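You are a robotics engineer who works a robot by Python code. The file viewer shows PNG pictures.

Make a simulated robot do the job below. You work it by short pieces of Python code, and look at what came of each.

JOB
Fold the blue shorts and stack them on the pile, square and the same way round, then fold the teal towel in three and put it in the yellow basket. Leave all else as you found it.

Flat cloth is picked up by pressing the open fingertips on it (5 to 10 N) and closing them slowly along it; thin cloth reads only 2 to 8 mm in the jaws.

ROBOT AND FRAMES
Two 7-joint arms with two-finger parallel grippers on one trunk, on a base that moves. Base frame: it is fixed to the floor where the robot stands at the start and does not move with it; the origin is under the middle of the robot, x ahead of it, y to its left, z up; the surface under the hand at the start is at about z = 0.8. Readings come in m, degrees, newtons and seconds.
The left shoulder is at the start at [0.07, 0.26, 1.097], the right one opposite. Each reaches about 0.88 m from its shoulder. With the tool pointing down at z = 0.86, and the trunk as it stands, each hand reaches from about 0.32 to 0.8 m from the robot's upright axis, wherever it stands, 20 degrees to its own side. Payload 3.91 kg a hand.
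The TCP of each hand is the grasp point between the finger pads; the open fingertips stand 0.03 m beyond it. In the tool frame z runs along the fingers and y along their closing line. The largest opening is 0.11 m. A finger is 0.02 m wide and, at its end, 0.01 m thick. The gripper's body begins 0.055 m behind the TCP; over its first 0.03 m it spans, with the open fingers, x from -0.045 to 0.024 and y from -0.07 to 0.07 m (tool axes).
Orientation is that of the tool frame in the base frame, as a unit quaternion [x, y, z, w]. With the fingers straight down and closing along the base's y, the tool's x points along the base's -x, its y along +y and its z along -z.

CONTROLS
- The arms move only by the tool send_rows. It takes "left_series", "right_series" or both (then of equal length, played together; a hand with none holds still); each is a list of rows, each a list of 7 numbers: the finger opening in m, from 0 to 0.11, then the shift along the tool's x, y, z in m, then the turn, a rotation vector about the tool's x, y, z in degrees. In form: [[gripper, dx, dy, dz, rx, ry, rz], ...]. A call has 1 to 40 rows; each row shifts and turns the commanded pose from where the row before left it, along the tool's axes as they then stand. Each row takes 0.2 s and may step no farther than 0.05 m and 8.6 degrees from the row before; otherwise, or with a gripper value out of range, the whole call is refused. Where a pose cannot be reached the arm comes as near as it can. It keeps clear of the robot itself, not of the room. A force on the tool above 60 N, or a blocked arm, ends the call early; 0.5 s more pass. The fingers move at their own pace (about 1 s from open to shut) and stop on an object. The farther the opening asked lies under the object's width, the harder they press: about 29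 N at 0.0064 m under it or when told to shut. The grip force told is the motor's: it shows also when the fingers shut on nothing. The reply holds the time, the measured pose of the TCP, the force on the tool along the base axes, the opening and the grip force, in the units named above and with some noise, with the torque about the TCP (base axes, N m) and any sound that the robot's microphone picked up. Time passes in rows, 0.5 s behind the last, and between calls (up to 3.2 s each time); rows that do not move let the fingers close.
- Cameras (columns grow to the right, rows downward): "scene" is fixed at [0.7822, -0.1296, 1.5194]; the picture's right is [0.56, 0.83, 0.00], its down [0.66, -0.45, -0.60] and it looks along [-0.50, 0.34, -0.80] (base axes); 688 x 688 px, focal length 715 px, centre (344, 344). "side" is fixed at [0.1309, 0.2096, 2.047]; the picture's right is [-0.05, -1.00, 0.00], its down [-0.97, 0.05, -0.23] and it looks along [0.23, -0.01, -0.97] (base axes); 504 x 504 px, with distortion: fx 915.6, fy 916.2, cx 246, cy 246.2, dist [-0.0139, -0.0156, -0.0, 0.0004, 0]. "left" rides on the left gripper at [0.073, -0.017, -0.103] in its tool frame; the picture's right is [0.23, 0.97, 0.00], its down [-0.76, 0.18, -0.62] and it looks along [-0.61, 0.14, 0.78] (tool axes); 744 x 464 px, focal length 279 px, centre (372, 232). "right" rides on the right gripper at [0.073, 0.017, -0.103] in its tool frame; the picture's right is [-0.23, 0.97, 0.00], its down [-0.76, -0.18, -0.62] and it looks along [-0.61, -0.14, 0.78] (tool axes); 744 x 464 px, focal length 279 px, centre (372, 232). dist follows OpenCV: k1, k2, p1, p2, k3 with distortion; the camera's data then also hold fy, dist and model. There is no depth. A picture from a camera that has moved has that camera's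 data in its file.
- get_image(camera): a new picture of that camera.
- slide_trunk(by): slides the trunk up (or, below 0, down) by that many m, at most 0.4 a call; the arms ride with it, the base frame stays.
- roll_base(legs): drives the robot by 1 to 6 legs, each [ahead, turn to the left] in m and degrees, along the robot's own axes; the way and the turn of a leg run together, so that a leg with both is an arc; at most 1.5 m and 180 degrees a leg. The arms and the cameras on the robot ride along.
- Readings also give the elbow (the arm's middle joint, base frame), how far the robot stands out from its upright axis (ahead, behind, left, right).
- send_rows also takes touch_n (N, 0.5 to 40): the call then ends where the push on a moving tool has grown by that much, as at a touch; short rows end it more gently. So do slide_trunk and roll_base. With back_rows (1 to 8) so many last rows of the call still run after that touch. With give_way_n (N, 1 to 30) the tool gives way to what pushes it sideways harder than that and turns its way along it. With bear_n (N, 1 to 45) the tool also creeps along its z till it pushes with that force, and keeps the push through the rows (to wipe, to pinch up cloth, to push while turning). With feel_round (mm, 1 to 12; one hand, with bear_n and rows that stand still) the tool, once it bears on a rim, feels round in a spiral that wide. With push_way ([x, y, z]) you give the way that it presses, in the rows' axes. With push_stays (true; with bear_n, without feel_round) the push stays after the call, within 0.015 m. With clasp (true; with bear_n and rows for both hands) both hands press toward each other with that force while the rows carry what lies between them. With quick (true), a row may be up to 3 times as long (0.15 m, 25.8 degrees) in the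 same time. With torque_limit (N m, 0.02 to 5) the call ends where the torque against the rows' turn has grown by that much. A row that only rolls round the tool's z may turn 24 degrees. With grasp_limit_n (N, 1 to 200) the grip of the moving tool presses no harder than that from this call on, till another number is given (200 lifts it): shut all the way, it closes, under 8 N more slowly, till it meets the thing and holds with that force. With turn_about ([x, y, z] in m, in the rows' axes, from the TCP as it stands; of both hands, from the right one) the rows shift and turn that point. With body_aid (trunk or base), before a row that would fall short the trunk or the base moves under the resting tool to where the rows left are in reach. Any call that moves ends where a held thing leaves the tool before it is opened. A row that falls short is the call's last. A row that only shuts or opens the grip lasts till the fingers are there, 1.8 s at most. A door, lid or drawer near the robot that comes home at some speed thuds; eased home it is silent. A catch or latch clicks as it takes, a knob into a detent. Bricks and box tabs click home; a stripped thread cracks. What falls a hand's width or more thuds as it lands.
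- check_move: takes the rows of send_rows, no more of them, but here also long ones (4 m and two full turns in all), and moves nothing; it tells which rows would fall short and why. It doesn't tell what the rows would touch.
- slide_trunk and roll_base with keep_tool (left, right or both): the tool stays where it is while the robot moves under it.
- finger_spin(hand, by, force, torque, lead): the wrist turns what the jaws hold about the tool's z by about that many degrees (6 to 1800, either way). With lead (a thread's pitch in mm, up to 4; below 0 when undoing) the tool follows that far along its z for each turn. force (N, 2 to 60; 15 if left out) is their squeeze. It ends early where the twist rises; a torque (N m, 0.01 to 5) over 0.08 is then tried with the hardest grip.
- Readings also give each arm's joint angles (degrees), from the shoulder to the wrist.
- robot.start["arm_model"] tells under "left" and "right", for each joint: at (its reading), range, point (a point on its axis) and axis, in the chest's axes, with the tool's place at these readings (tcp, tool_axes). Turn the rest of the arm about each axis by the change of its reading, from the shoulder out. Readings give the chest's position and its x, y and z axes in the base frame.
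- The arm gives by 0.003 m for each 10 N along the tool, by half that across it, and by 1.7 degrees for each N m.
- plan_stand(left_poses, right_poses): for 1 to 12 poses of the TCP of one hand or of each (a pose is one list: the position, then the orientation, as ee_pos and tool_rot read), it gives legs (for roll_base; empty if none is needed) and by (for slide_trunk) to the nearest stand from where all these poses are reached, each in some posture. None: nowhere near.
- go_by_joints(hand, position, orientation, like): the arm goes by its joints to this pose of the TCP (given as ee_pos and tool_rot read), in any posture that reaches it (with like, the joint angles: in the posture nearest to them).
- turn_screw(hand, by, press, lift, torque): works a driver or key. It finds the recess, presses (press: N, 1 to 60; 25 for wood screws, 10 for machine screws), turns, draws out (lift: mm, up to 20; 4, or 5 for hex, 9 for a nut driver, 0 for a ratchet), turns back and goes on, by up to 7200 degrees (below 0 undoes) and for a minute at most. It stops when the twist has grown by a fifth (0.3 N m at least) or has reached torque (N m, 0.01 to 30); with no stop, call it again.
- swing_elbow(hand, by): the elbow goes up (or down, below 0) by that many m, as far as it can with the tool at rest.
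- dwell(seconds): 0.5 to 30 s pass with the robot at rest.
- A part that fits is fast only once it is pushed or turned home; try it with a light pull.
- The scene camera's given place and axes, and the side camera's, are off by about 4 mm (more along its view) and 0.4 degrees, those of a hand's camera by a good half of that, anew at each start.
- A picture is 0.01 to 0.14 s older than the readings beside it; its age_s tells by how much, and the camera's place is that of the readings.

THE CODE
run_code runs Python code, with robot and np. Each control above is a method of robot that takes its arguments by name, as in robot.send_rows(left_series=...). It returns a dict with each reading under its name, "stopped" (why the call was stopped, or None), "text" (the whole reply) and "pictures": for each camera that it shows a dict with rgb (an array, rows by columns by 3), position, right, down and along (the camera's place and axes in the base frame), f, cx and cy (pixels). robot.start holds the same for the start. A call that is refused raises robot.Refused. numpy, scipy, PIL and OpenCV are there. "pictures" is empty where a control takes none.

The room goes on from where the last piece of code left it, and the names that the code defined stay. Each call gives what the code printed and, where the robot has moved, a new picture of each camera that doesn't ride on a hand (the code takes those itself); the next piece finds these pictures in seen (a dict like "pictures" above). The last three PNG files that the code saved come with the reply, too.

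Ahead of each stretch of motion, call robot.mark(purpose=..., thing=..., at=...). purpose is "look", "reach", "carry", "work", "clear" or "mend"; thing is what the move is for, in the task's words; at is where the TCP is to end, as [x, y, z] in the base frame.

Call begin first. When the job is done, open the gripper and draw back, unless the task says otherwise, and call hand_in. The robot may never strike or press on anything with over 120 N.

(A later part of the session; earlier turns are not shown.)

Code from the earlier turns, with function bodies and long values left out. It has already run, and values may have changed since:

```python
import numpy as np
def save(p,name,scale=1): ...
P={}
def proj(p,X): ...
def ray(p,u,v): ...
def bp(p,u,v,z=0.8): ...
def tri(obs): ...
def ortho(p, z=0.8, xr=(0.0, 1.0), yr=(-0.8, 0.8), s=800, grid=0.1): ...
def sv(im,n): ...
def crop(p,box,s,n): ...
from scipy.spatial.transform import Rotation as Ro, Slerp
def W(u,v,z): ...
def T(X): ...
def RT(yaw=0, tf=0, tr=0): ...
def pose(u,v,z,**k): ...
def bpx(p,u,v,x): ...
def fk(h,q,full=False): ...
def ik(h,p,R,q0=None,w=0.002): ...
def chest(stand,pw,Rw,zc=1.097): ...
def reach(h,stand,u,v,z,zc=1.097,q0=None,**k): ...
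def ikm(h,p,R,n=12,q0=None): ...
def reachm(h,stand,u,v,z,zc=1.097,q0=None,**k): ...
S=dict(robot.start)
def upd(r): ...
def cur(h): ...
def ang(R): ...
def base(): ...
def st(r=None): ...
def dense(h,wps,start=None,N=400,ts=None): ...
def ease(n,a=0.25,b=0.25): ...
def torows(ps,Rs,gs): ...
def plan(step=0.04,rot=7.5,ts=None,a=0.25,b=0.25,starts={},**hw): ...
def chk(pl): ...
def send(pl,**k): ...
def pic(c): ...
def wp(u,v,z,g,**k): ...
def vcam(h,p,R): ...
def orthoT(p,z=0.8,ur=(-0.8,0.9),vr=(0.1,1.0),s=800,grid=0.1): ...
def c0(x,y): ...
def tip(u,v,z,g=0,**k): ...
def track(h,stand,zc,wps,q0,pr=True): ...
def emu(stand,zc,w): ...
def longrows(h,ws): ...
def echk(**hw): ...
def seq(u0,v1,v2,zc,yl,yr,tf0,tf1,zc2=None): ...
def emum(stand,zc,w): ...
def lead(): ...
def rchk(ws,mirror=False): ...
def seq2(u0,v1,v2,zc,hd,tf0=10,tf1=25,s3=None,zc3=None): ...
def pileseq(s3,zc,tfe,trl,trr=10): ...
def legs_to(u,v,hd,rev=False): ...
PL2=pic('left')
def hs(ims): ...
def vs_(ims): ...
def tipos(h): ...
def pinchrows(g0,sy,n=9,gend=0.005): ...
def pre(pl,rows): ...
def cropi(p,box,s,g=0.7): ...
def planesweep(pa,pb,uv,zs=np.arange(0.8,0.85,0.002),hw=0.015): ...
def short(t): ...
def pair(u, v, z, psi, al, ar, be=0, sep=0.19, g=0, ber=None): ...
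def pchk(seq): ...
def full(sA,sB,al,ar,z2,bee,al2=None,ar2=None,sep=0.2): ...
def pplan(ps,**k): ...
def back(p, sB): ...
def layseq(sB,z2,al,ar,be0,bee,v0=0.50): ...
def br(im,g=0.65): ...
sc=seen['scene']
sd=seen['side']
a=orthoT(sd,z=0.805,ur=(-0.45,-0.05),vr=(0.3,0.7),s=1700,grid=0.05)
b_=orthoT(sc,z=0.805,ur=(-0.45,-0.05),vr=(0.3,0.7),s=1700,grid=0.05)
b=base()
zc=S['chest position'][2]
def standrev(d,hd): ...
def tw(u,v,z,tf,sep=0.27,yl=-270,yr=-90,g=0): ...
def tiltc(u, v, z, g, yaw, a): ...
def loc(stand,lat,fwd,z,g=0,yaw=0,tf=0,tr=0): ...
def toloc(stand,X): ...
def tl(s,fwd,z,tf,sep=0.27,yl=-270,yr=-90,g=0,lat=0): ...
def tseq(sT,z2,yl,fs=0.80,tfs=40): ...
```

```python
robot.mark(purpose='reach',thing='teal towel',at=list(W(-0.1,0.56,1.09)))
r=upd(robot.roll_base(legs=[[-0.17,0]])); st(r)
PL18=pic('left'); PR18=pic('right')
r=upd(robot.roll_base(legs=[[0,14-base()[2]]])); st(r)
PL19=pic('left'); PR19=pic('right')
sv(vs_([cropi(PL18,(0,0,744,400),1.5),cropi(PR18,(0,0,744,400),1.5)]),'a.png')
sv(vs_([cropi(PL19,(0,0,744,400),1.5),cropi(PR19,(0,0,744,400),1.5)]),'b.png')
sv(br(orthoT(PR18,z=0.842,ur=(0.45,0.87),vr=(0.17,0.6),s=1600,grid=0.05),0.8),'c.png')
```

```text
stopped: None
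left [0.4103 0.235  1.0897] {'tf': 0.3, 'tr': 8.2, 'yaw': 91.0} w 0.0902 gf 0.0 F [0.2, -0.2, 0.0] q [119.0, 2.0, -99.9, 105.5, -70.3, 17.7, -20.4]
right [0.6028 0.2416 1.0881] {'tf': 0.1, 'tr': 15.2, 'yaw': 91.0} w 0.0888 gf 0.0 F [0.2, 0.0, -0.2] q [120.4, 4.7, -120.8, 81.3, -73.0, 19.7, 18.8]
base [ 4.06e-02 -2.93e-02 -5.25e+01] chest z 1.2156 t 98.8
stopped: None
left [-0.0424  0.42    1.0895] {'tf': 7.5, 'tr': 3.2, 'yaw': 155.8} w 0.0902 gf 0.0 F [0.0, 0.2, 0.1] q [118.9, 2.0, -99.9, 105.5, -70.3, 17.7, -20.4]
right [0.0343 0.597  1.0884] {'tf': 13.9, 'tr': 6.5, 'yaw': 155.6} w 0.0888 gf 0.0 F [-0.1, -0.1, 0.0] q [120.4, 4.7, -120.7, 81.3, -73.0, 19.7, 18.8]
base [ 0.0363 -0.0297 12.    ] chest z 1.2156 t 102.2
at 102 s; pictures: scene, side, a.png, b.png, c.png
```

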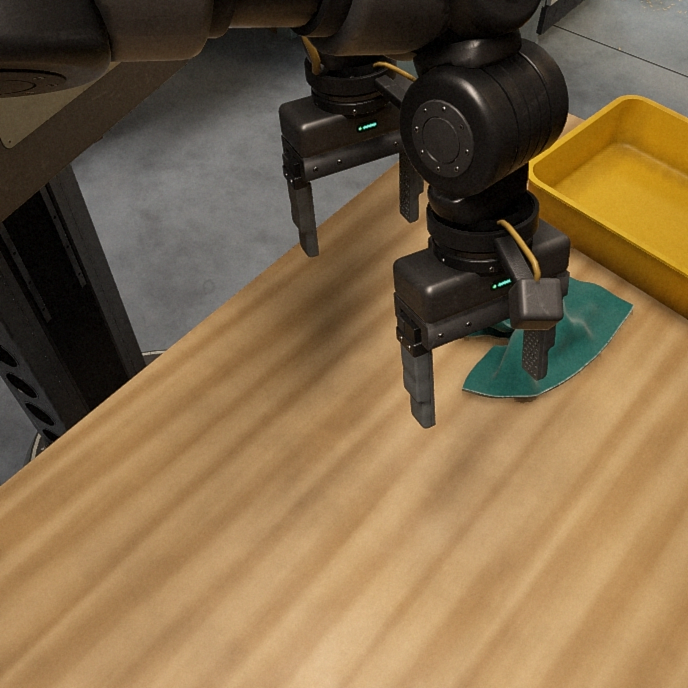

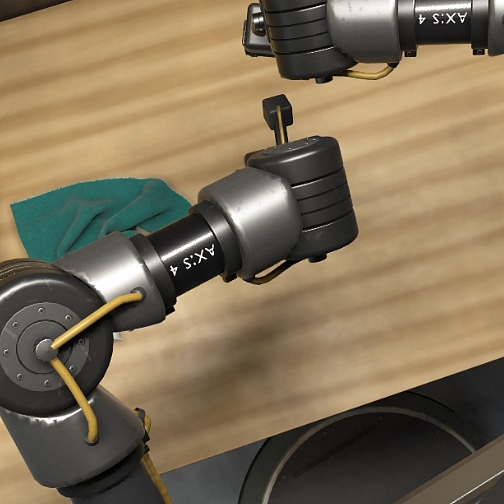

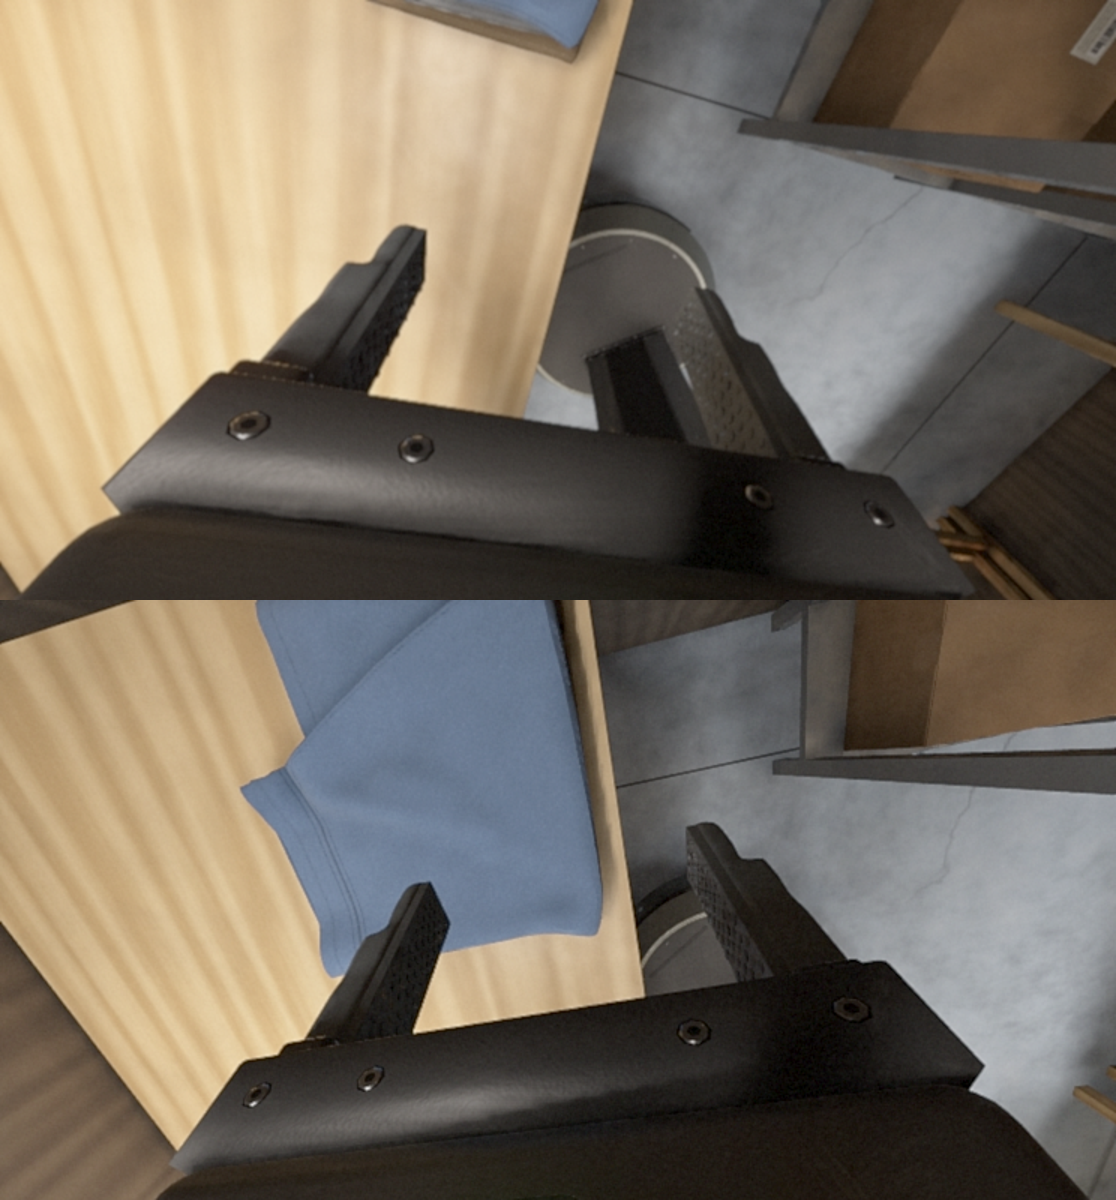

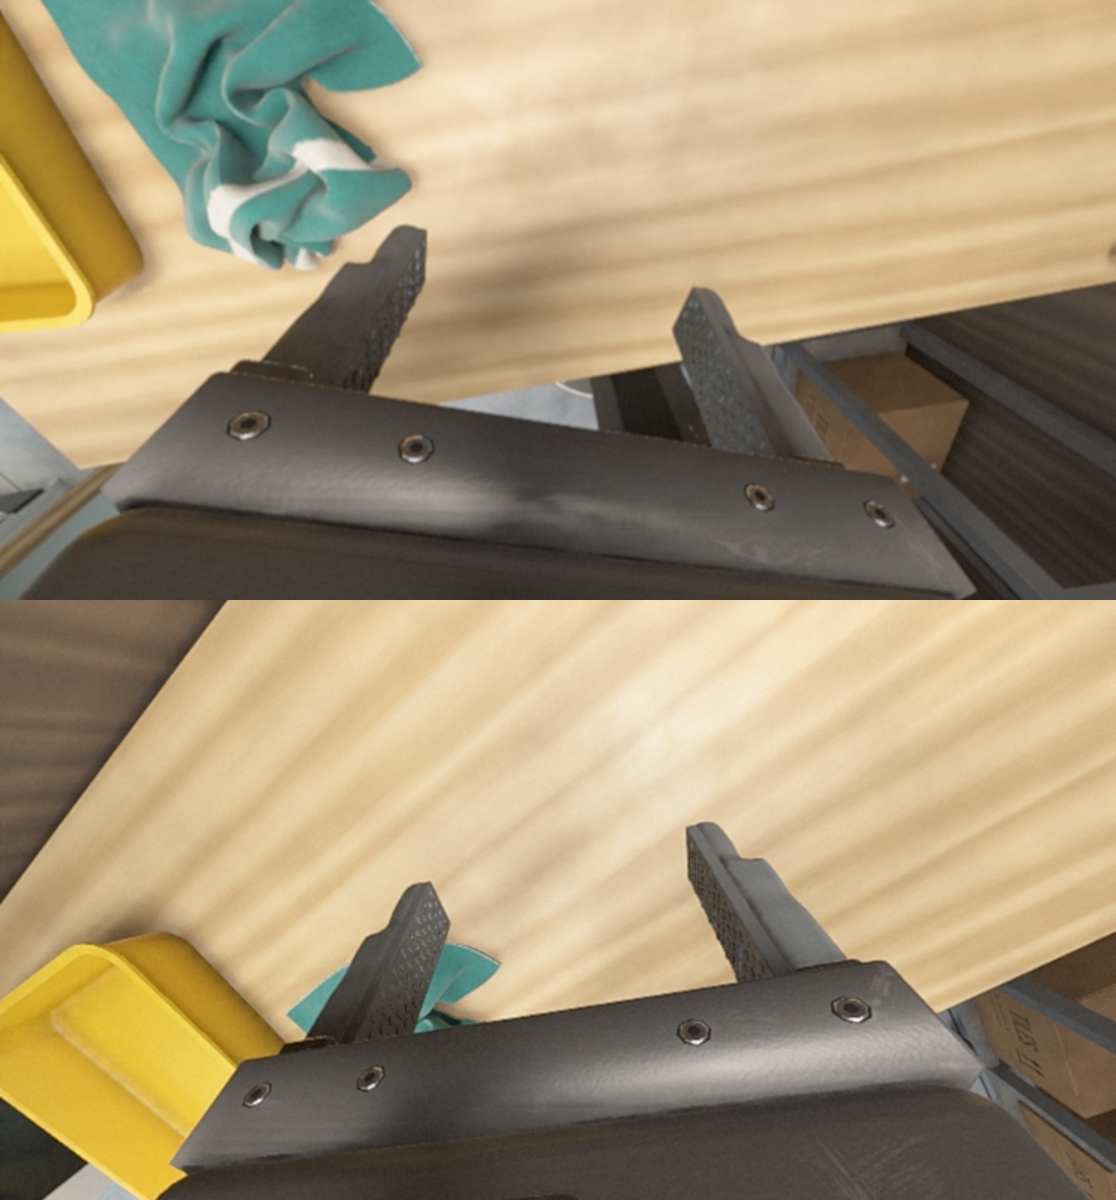

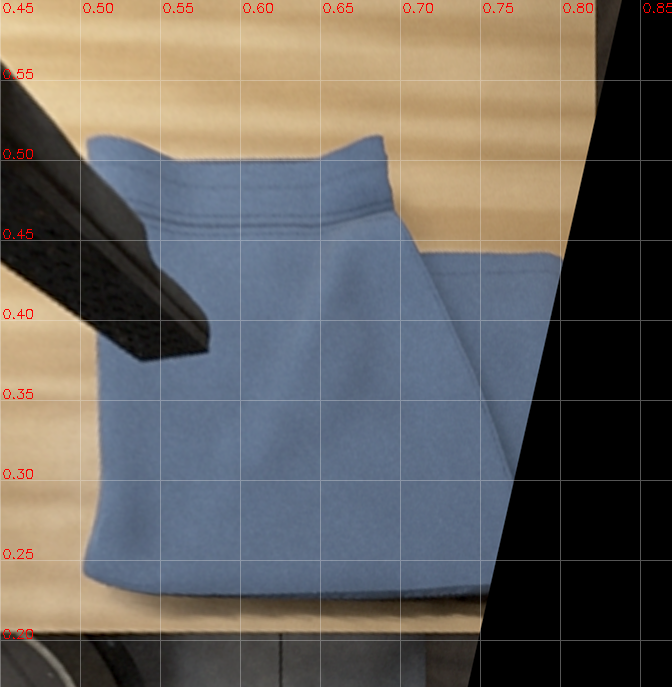

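```python
sT=base(); zc=S['chest position'][2]
G=0.045
def gL(z,g=G): return tiltc(-0.349,0.588,z,g,-270,-5)
def gR(z,g=G): return tiltc(-0.154,0.536,z,g,-174,12)
pl=plan(left=[tip(-0.25,0.53,0.99,0.065,yaw=-245,tf=3),gL(0.9,0.05),gL(0.822)],right=[tip(-0.06,0.57,0.99,0.065,yaw=-188,tf=13),gR(0.9,0.05),gR(0.822)],ts=[0,0.48,0.82,1],step=0.04)
r=chk(pl)
if 'every row' in r['text']:
    robot.mark(purpose='reach',thing='teal towel, two corners of one end',at=list(gL(0.822)[0]))
    r=send(pl); st(r)
    PL20=pic('left'); PR20=pic('right'); sv(vs_([cropi(PL20,(0,0,744,330),1.5),cropi(PR20,(0,0,744,330),1.5)]),'a.png')
    sv(hs([br(orthoT(PL20,z=0.803,ur=(-0.44,-0.26),vr=(0.5,0.68),s=3300,grid=0.02),0.8),br(orthoT(PR20,z=0.803,ur=(-0.24,-0.06),vr=(0.45,0.63),s=3300,grid=0.02),0.8)]),'b.png')
```

```text
16 rows: every row is in reach
stopped: None
left [-0.3467  0.5894  0.8524] {'tf': 0.1, 'tr': -5.0, 'yaw': 90.0} w 0.0463 gf 0.1 F [-0.1, 0.1, 0.0] q [91.0, 4.6, -138.3, 41.5, -57.3, 30.7, -145.7]
right [-0.1549  0.5296  0.8511] {'tf': 11.7, 'tr': -1.3, 'yaw': -173.8} w 0.0468 gf 0.1 F [0.0, -0.1, 0.1] q [90.6, -19.7, -123.4, 54.2, -60.8, 7.5, -5.3]
base [ 0.0363 -0.0297 12.    ] chest z 1.2166 t 106.6
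at 107 s; pictures: scene, side, a.png, b.png
```

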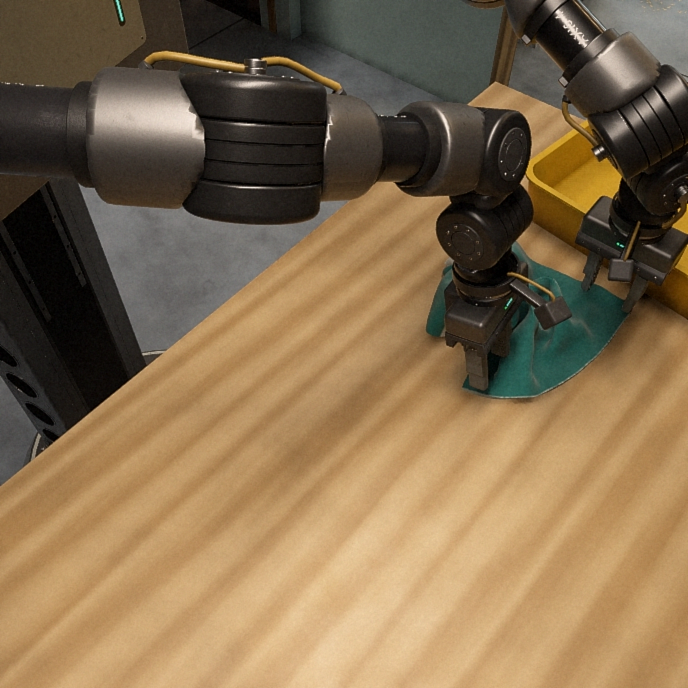

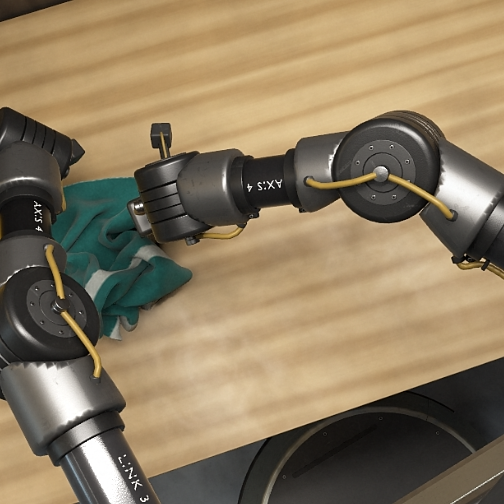

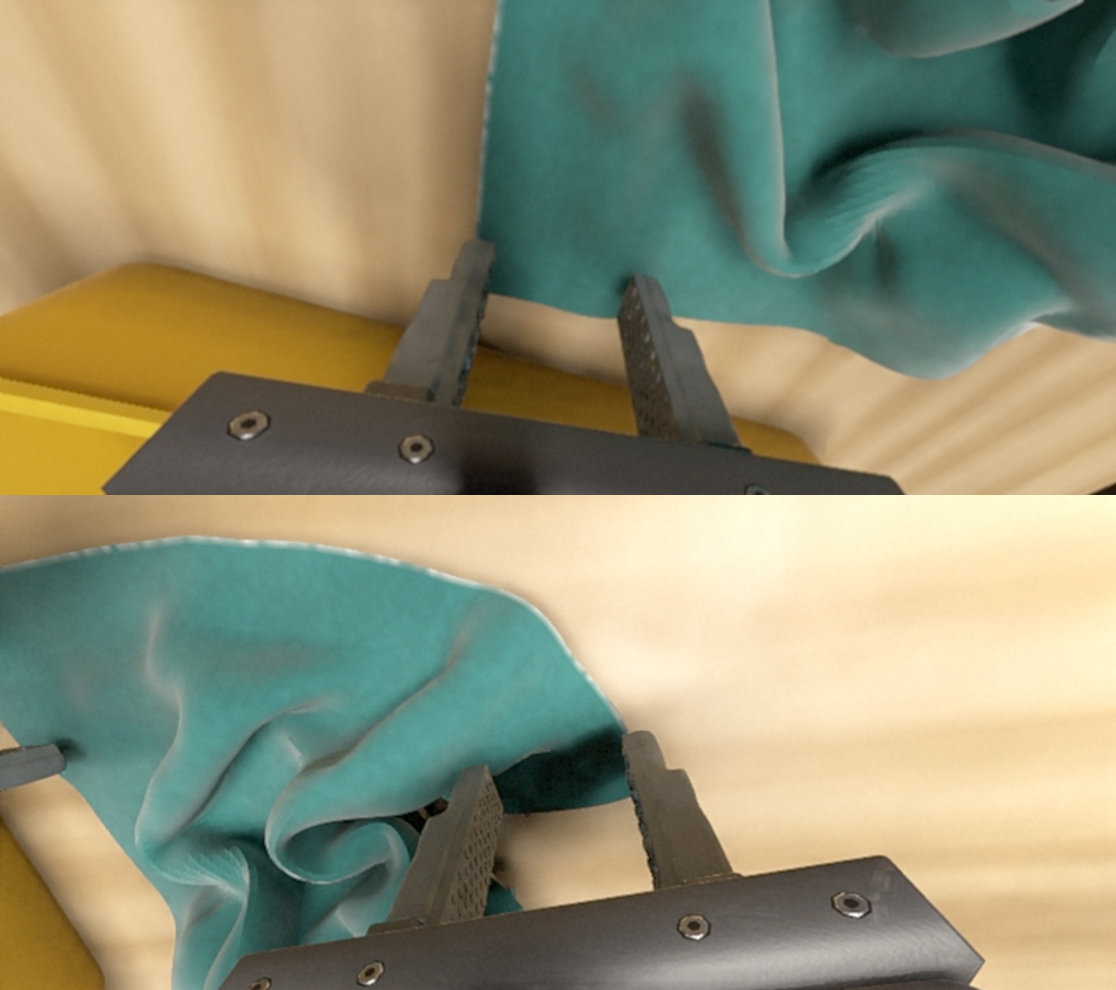

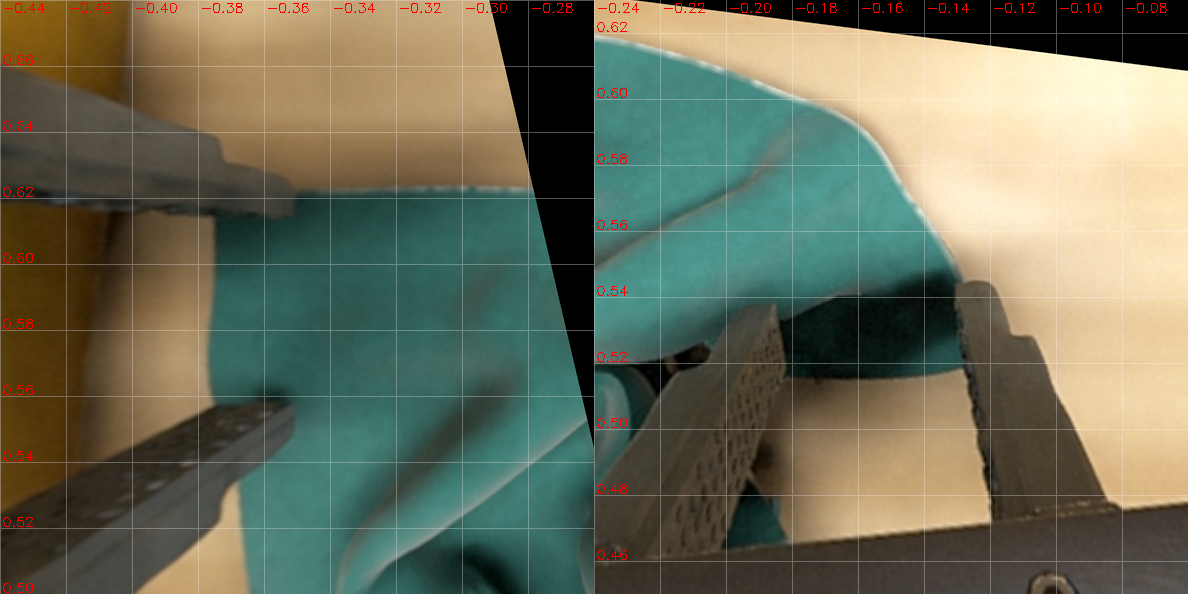

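```python
def gL(z,g=G): return tiltc(-0.355,0.587,z,g,-270,-5)
def gR(z,g=G): return tiltc(-0.157,0.533,z,g,-174,12)
pl=plan(left=[gL(0.806)],right=[gR(0.807)],step=0.008)
for k in pl: pl[k]+= [[G,0,0,0,0,0,0]]*5
robot.mark(purpose='work',thing='teal towel, pinch two corners',at=list(gL(0.802)[0]))
r=send(pl,bear_n=7); st(r); print(tipos('left'),tipos('right'))
if min(S['left_ft_force'][2],S['right_ft_force'][2])>4:
    rows=pinchrows(G,0,n=8,gend=0.005)
    r=send(dict(left_series=rows,right_series=rows),bear_n=7); st(r); print(tipos('left'),tipos('right'))
PL21=pic('left'); PR21=pic('right'); sv(vs_([cropi(PL21,(0,0,744,330),1.5),cropi(PR21,(0,0,744,330),1.5)]),'a.png')
```

```text
stopped: None
left [-0.3527  0.5864  0.8329] {'tf': 0.3, 'tr': -5.0, 'yaw': 90.1} w 0.0446 gf 0.0 F [0.1, 0.1, 7.6] q [88.5, 4.5, -139.4, 39.3, -55.4, 30.8, -145.8]
right [-0.156   0.5277  0.8354] {'tf': 12.4, 'tr': -1.9, 'yaw': -174.6} w 0.0437 gf 0.3 F [0.5, -0.2, 7.9] q [88.5, -19.9, -124.1, 53.1, -59.4, 5.8, -5.1]
base [ 0.0363 -0.0297 12.    ] chest z 1.2166 t 108.6
[-0.35526387  0.58655321  0.8030123 ] [-0.15700659  0.53414264  0.80611477]
stopped: None
left [-0.3534  0.5863  0.8342] {'tf': 0.1, 'tr': -5.0, 'yaw': 90.0} w 0.0082 gf 15.1 F [0.3, 0.6, 7.2] q [88.6, 4.4, -139.7, 39.2, -55.5, 31.1, -146.0]
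right [-0.1563  0.5266  0.8352] {'tf': 12.2, 'tr': -1.5, 'yaw': -174.2} w 0.007 gf 11.5 F [-0.4, 0.6, 5.8] q [88.4, -20.4, -124.2, 52.4, -59.9, 6.3, -5.7]
base [ 0.0363 -0.0297 12.    ] chest z 1.2166 t 117.4
[-0.35603245  0.58637148  0.8043132 ] [-0.15709064  0.53299993  0.8058901 ]
at 117 s; pictures: scene, side, a.png
```

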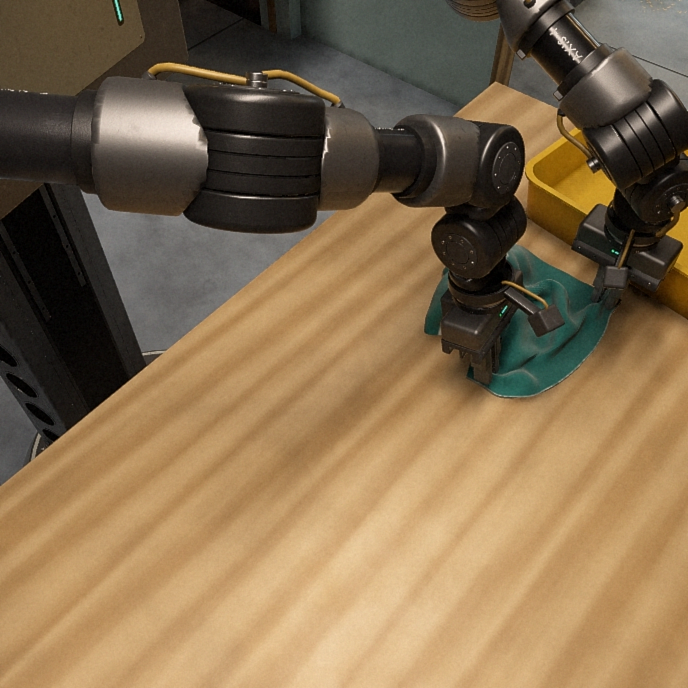

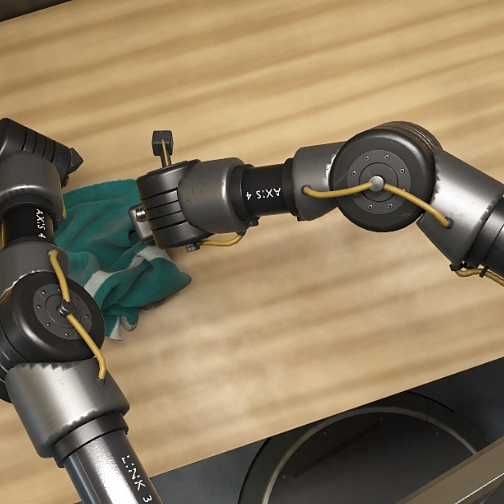

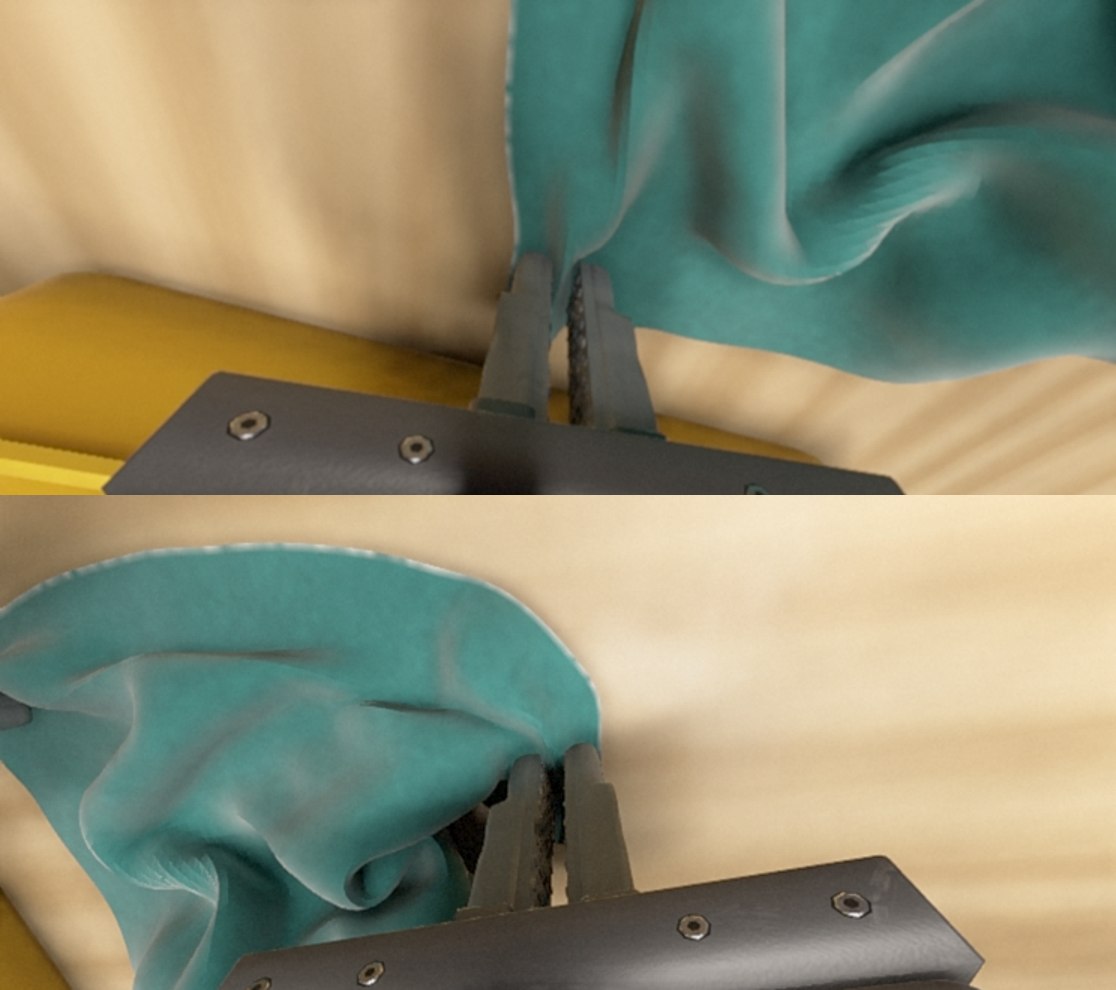

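```python
print(toloc(sT,cur('left')[0]),toloc(sT,cur('right')[0]))
TS=0.263
ps=[(tiltc(-0.35,0.588,0.85,0,-270,-5),tiltc(-0.145,0.545,0.85,0,-164,10)),tl(sT,0.645,0.98,8,0.25,-274,-125,lat=-0.08),tl(sT,0.69,1.15,20,TS,-270,-95,lat=-0.02),tl(sT,0.77,1.30,34,TS)]
pl=pplan(ps,step=0.03,ts=[0,0.11,0.42,0.72,1],a=0.15); r=chk(pl)
if 'every row' in r['text']:
    robot.mark(purpose='work',thing='teal towel, lift so it hangs flat',at=list(ps[-1][0][0]))
    r=send(pl); st(r)
    PL22=pic('left'); PR22=pic('right'); sv(vs_([cropi(PL22,(0,0,744,400),1.5),cropi(PR22,(0,0,744,400),1.5)]),'a.png')
```

```text
[-0.25313671  0.68358041  0.8342    ] [-0.07274001  0.58423932  0.8352    ]
27 rows: every row is in reach
stopped: None
left [-0.2449  0.6816  1.3193] {'tf': 32.4, 'tr': -5.8, 'yaw': 101.7} w 0.0043 gf 29.2 F [4.6, -8.2, -0.5] q [126.6, -10.7, -145.2, 24.8, -61.6, 51.3, -132.2]
right [0.0042 0.7356 1.3214] {'tf': 32.4, 'tr': -7.1, 'yaw': -77.6} w 0.0043 gf 29.0 F [-4.5, 8.5, -0.3] q [127.5, -10.9, -147.2, 26.9, -58.1, 52.1, -128.8]
base [ 0.0363 -0.0297 12.    ] chest z 1.215 t 123.2
at 124 s; pictures: scene, side, a.png
```

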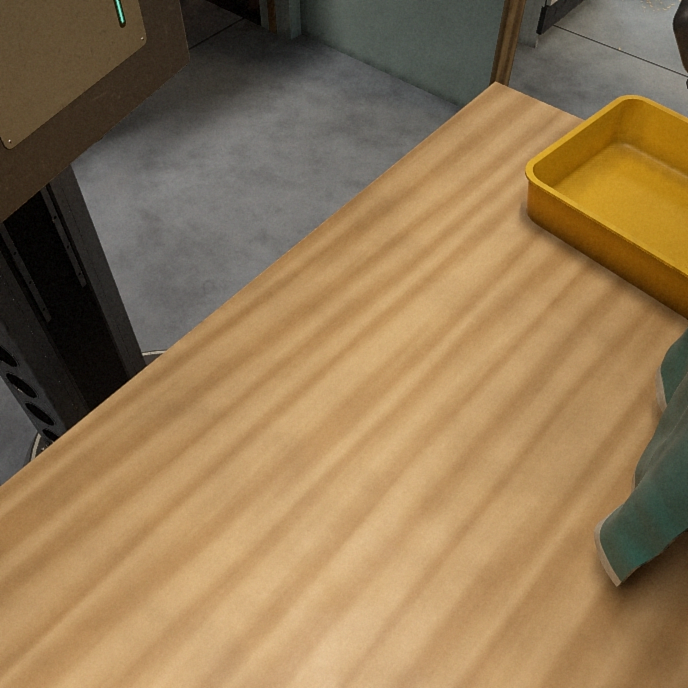

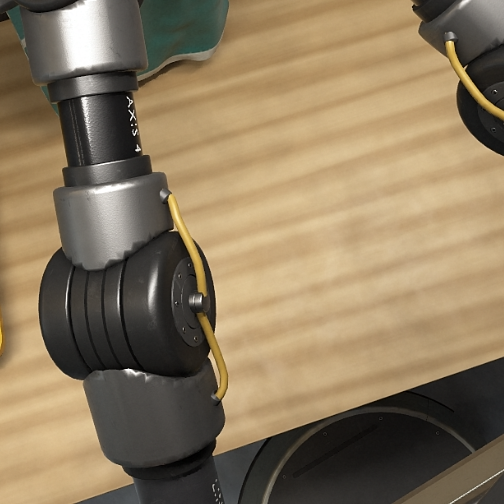

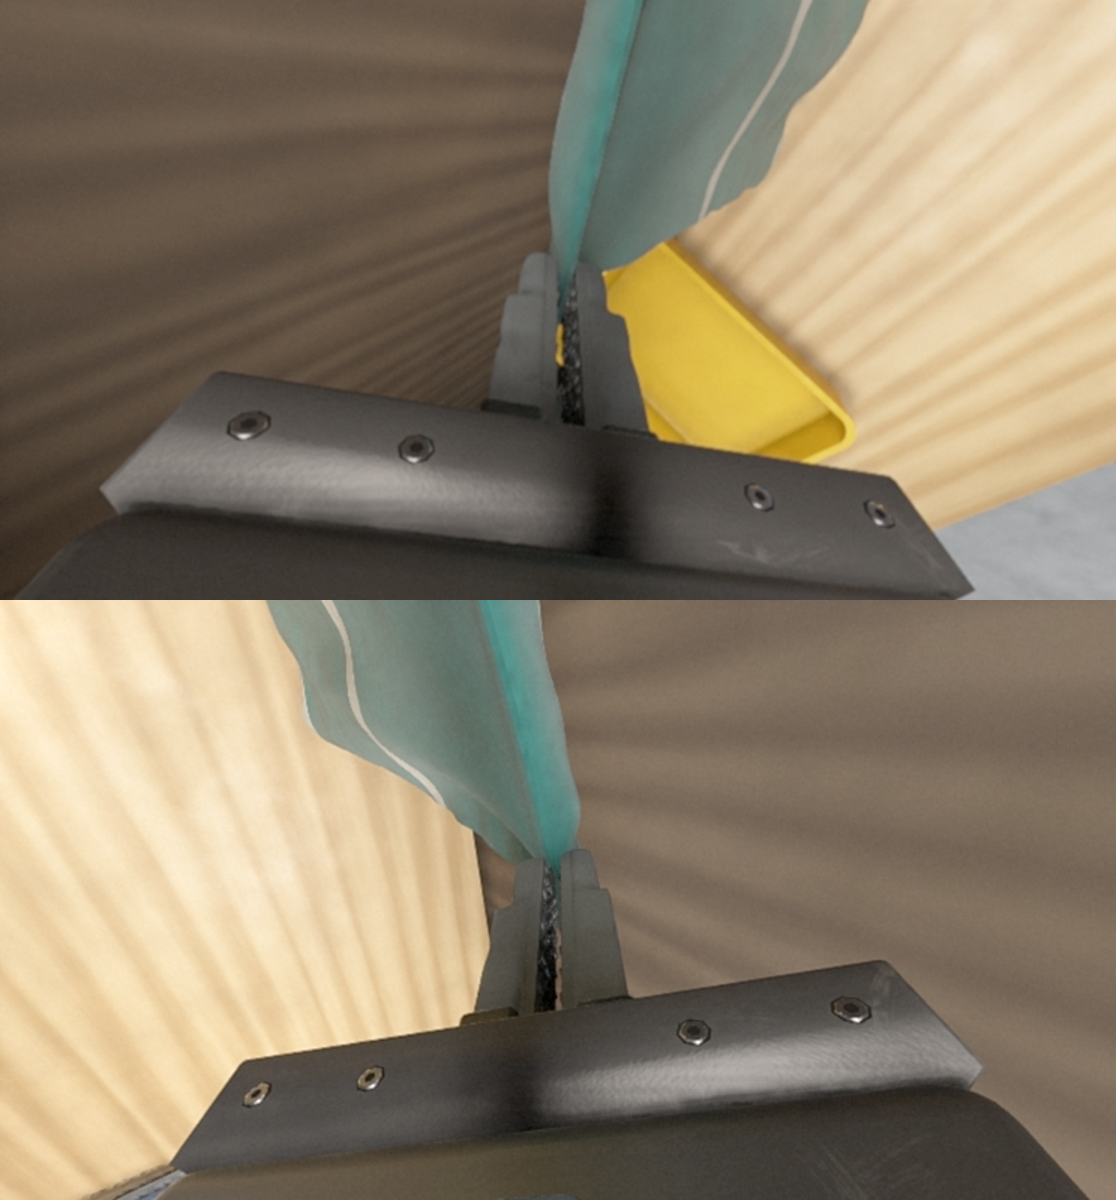

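```python
sc=seen['scene']; sd=seen['side']
sv(hs([cropi(sc,(560,300,688,620),3.2,0.6),cropi(sd,(0,0,256,320),3.2,0.6)]),'a.png')
print(tipos('left'),tipos('right'))
for z in[0.8,0.82,0.84,0.86]:
    print(z,[np.round(toloc(sT,bp(p,*uv,z))[:2],3) for p,uv in[(sc,(618,587)),(sc,(597,535)),(sc,(661,408)),(sd,(208,59)),(sd,(226,25)),(sd,(140,79)),(sd,(48,101)),(PR22,(308/1.5,122/1.5))]])
```

```text
[-0.24791195  0.69769324  1.29416334] [4.96866394e-04 7.51693996e-01 1.29635363e+00]
0.8 [array([0.11 , 0.799]), array([0.067, 0.765]), array([-0.123,  0.787]), array([0.094, 0.778]), array([0.145, 0.811]), array([-0.007,  0.801]), array([-0.14,  0.84]), array([0.082, 0.757])]
0.82 [array([0.119, 0.796]), array([0.077, 0.763]), array([-0.107,  0.784]), array([0.09 , 0.769]), array([0.14 , 0.802]), array([-0.01 ,  0.792]), array([-0.14,  0.83]), array([0.081, 0.756])]
0.84 [array([0.129, 0.792]), array([0.088, 0.76 ]), array([-0.091,  0.781]), array([0.086, 0.761]), array([0.135, 0.793]), array([-0.012,  0.784]), array([-0.14 ,  0.821]), array([0.08 , 0.754])]
0.86 [array([0.138, 0.788]), array([0.098, 0.757]), array([-0.075,  0.778]), array([0.082, 0.752]), array([0.13 , 0.784]), array([-0.014,  0.775]), array([-0.14 ,  0.811]), array([0.079, 0.753])]
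at 124 s; pictures: a.png
```

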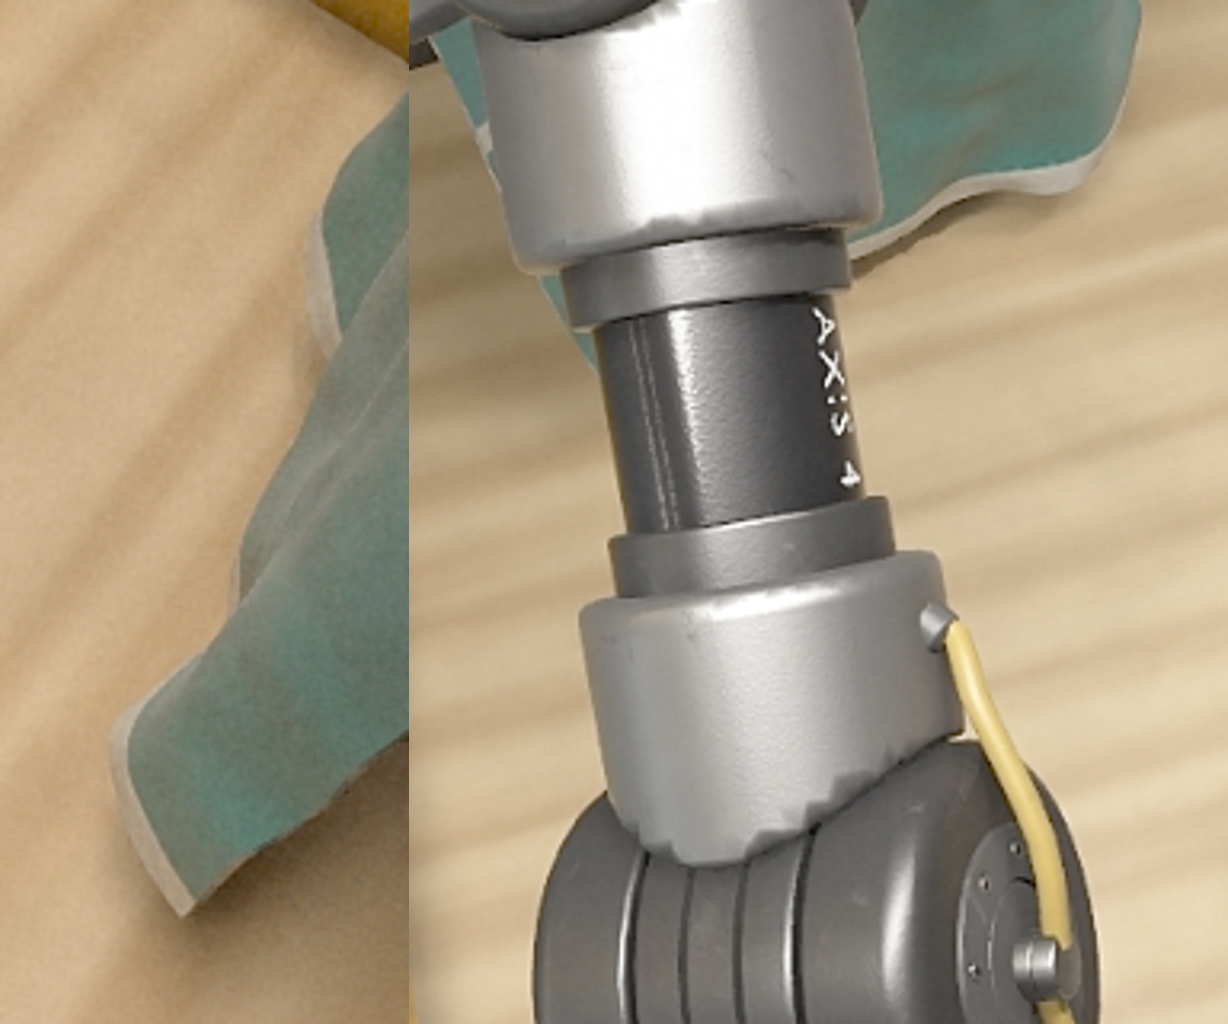

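```python
TS=0.244
def seqB(xB,tf0,tf1,yb=-180):
    x1=xB-0.335
    k=dict(sep=TS)
    a=[tl(sT,0.76,1.255,32,**k),tl(sT,xB-0.03,1.23,26,**k),tl(sT,xB-0.2,1.07,8,**k),tl(sT,x1,0.925,-5,**k),tl(sT,x1+0.08,0.87,-3,**k),tl(sT,x1+0.135,0.81,0,**k)]
    kk=dict(sep=0.25,yl=yb,yr=-360-yb)
    a+=[tl(sT,x1+0.2,0.88,tf0,**kk),tl(sT,xB-0.015,0.85,tf0,**kk),tl(sT,xB-0.015,0.803,tf0,**kk),tl(sT,xB-0.16,0.95,(tf0+tf1)/2,**kk),tl(sT,x1+0.03,0.825,tf1,**kk),tl(sT,x1-0.01,0.83,tf1-10,**kk)]
    return [(sT,zc,p) for p in a]
for xB in[0.68,0.70,0.72]:
    for tf0,tf1 in[(0,30),(8,35),(8,50)]:
        print(xB,tf0,tf1,pchk(seqB(xB,tf0,tf1)))
```

```text
0.68 0 30 every row is in reach
0.68 8 35 left hand would fall short: row 11, 12 (row 11: joint 2, 3, 5 at its end ; short by 0.018 m and 1.0 degrees || right hand would fall short: row 11, 12 (row 11: joint 2, 3, 5 at its end ; short by 0.014 m and 1.0 degrees
0.68 8 50 left hand would fall short: row 11, 12 (row 11: joint 2, 3, 5 at its end ; short by 0.086 m and 9.0 degrees || right hand would fall short: row 11, 12 (row 11: joint 2, 3, 5 at its end ; short by 0.082 m and 9.0 degrees
0.7 0 30 every row is in reach
0.7 8 35 left hand would fall short: row 11 (row 11: joint 3, 5 at its end ; short by 0.004 m and 1.0 degrees
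0.7 8 50 left hand would fall short: row 11, 12 (row 11: joint 3, 5 at its end ; short by 0.075 m and 8.0 degrees || right hand would fall short: row 11, 12 (row 11: joint 3, 5 at its end ; short by 0.072 m and 8.0 degrees
0.72 0 30 left hand would fall short: row 8, 9 (row 8: joint 3 at its end ; short by 0.013 m and 0.0 degrees || right hand would fall short: row 8, 9 (row 8: joint 3 at its end ; short by 0.012 m and 0.0 degrees
0.72 8 35 every row is in reach
0.72 8 50 left hand would fall short: row 11, 12 (row 11: joint 3, 5 at its end ; short by 0.063 m and 7.0 degrees || right hand would fall short: row 11, 12 (row 11: joint 3, 5 at its end ; short by 0.062 m and 6.0 degrees
at 127 s; pictures: scene, side
```

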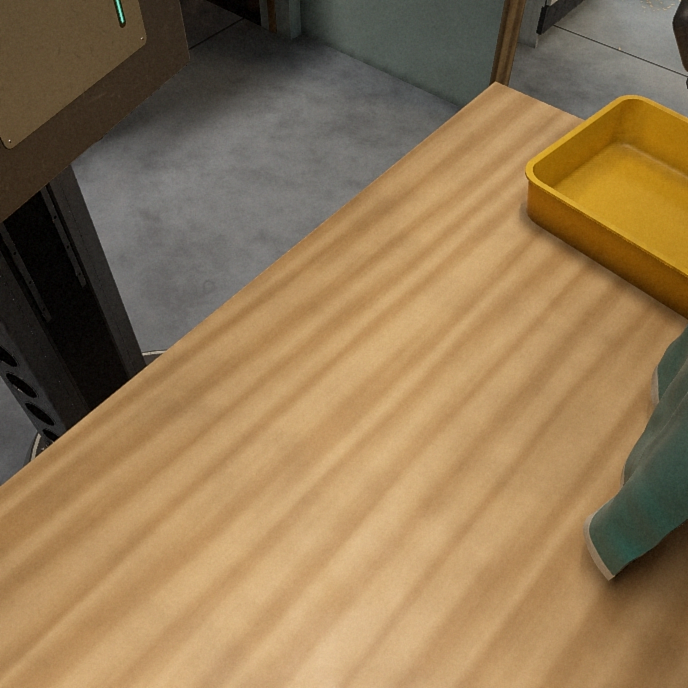

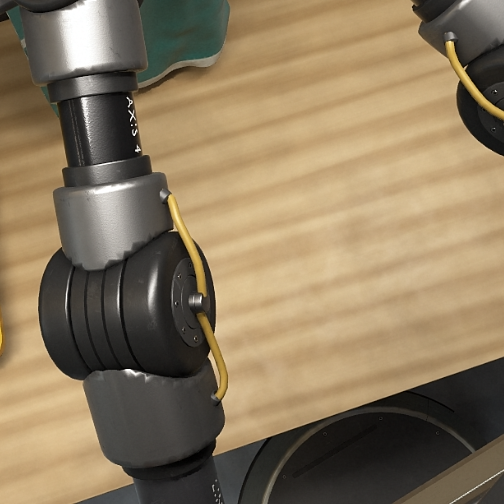

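```python
k=dict(sep=TS)
ps=[tl(sT,0.748,1.26,31,**k),tl(sT,0.645,1.226,23,**k),tl(sT,0.52,1.085,9,**k),tl(sT,0.385,0.935,-4,**k)]
pl=pplan(ps,step=0.022,a=0.1,b=0.15); r=chk(pl)
if 'every row' in r['text']:
    robot.mark(purpose='work',thing='teal towel, lay it out flat',at=list(ps[-1][0][0]))
    r=send(pl); st(r)
def orthoL(p,z=0.803,lr=(-0.25,0.25),fr=(0.28,0.8),s=1300,grid=0.05,stand=None):
    stand=stand or sT
    Rz=Ro.from_rotvec([0,0,-np.radians(stand[2])]); q=dict(p)
    q['position']=Rz.apply(p['position']-W(stand[0],stand[1],0))
    for kk in['right','down','along']: q[kk]=Rz.apply(p[kk])
    return orthoT(q,z=z,ur=lr,vr=fr,s=s,grid=grid)
sc=pic('scene'); sd=pic('side'); sv(hs([br(orthoL(sc),0.8),br(orthoL(sd),0.8)]),'a.png')
print([np.round(toloc(sT,W(*tipos(h))),4) for h in['left','right']])
```

```text
29 rows: every row is in reach
stopped: None
left [-0.1699  0.3276  0.962 ] {'tf': -3.0, 'tr': 0.5, 'yaw': 102.1} w 0.0043 gf 28.6 F [2.7, -5.3, -0.1] q [109.7, 16.7, -114.5, 127.3, -63.2, 7.2, -72.3]
right [0.076  0.3777 0.9625] {'tf': -3.4, 'tr': 0.7, 'yaw': -78.1} w 0.0041 gf 29.1 F [-2.5, 5.9, 0.2] q [109.3, 15.9, -113.7, 126.8, -63.4, 7.7, -71.8]
base [ 0.0363 -0.0296 12.    ] chest z 1.2153 t 133.6
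[array([-0.1275,  0.3908,  0.932 ]), array([0.1236, 0.3884, 0.9326])]
at 134 s; pictures: scene, side, a.png
```

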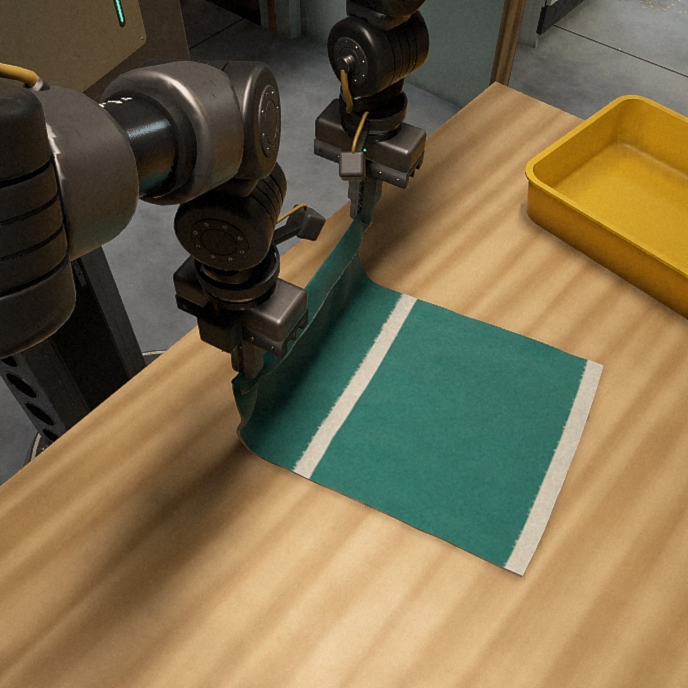

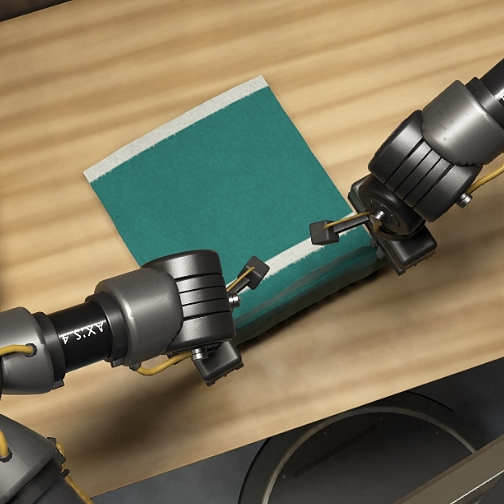

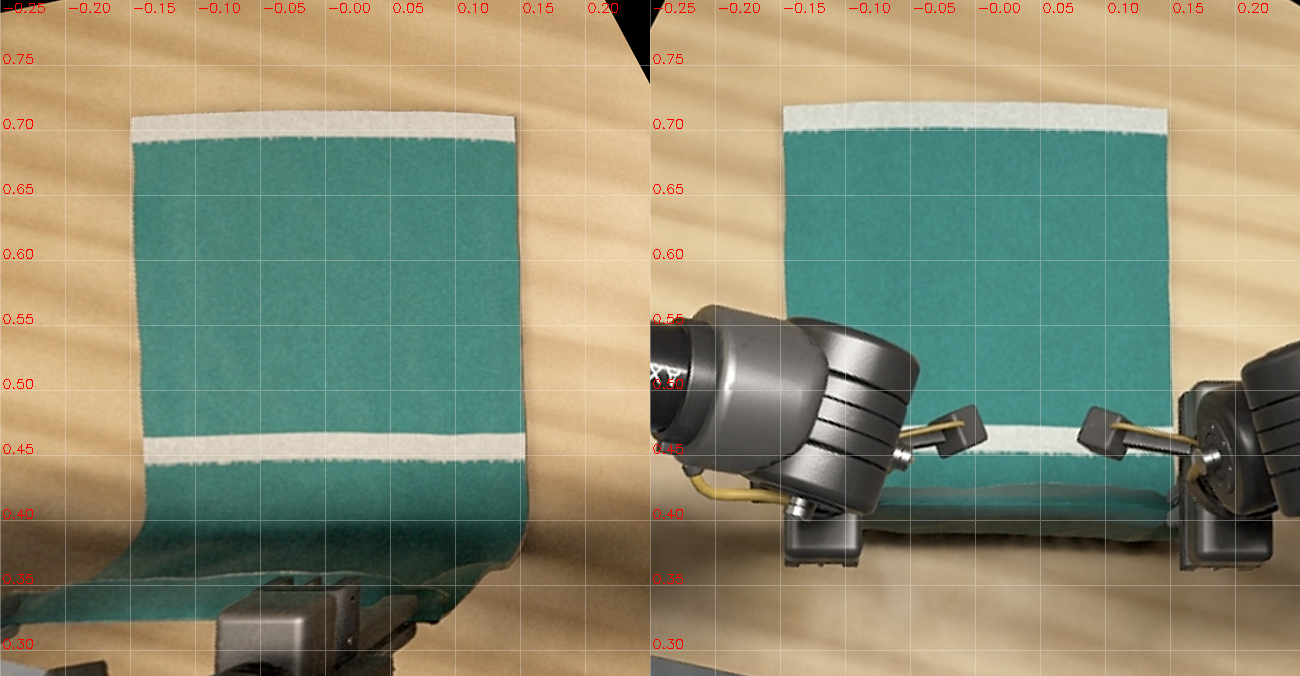

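```python
k=dict(sep=0.24,lat=0.002)
ps=[tl(sT,0.388,0.912,-4,**k),tl(sT,0.43,0.872,-6,**k),tl(sT,0.472,0.83,-4,**k),tl(sT,0.485,0.813,0,**k)]
pl=pplan(ps,step=0.016,a=0.2,b=0.3); r=chk(pl)
if 'every row' in r['text']:
    robot.mark(purpose='work',thing='teal towel, fold the first third over',at=list(ps[-1][0][0]))
    r=send(pl); st(r)
sc=pic('scene'); sd=pic('side'); sv(hs([br(orthoL(sc,z=0.806),0.8),br(orthoL(sd,z=0.806),0.8)]),'a.png')
print([np.round(toloc(sT,W(*tipos(h))),4) for h in['left','right']])
PL23=pic('left'); PR23=pic('right'); sv(vs_([cropi(PL23,(0,0,744,330),1.5),cropi(PR23,(0,0,744,330),1.5)]),'b.png')
```

```text
15 rows: every row is in reach
stopped: None
left [-0.1823  0.4188  0.8424] {'tf': -0.2, 'tr': -0.3, 'yaw': 102.0} w 0.0043 gf 29.5 F [0.7, -1.4, 1.3] q [96.0, 11.9, -124.1, 101.0, -57.0, 0.0, -92.7]
right [0.057  0.4702 0.8439] {'tf': -0.3, 'tr': 0.7, 'yaw': -78.4} w 0.0043 gf 28.6 F [-1.9, 2.5, 4.6] q [95.9, 11.9, -123.6, 100.6, -57.8, 0.5, -92.7]
base [ 0.0363 -0.0297 12.    ] chest z 1.2154 t 137.1
[array([-0.1207,  0.4841,  0.8124]), array([0.1245, 0.4845, 0.8139])]
at 137 s; pictures: scene, side, a.png, b.png
```

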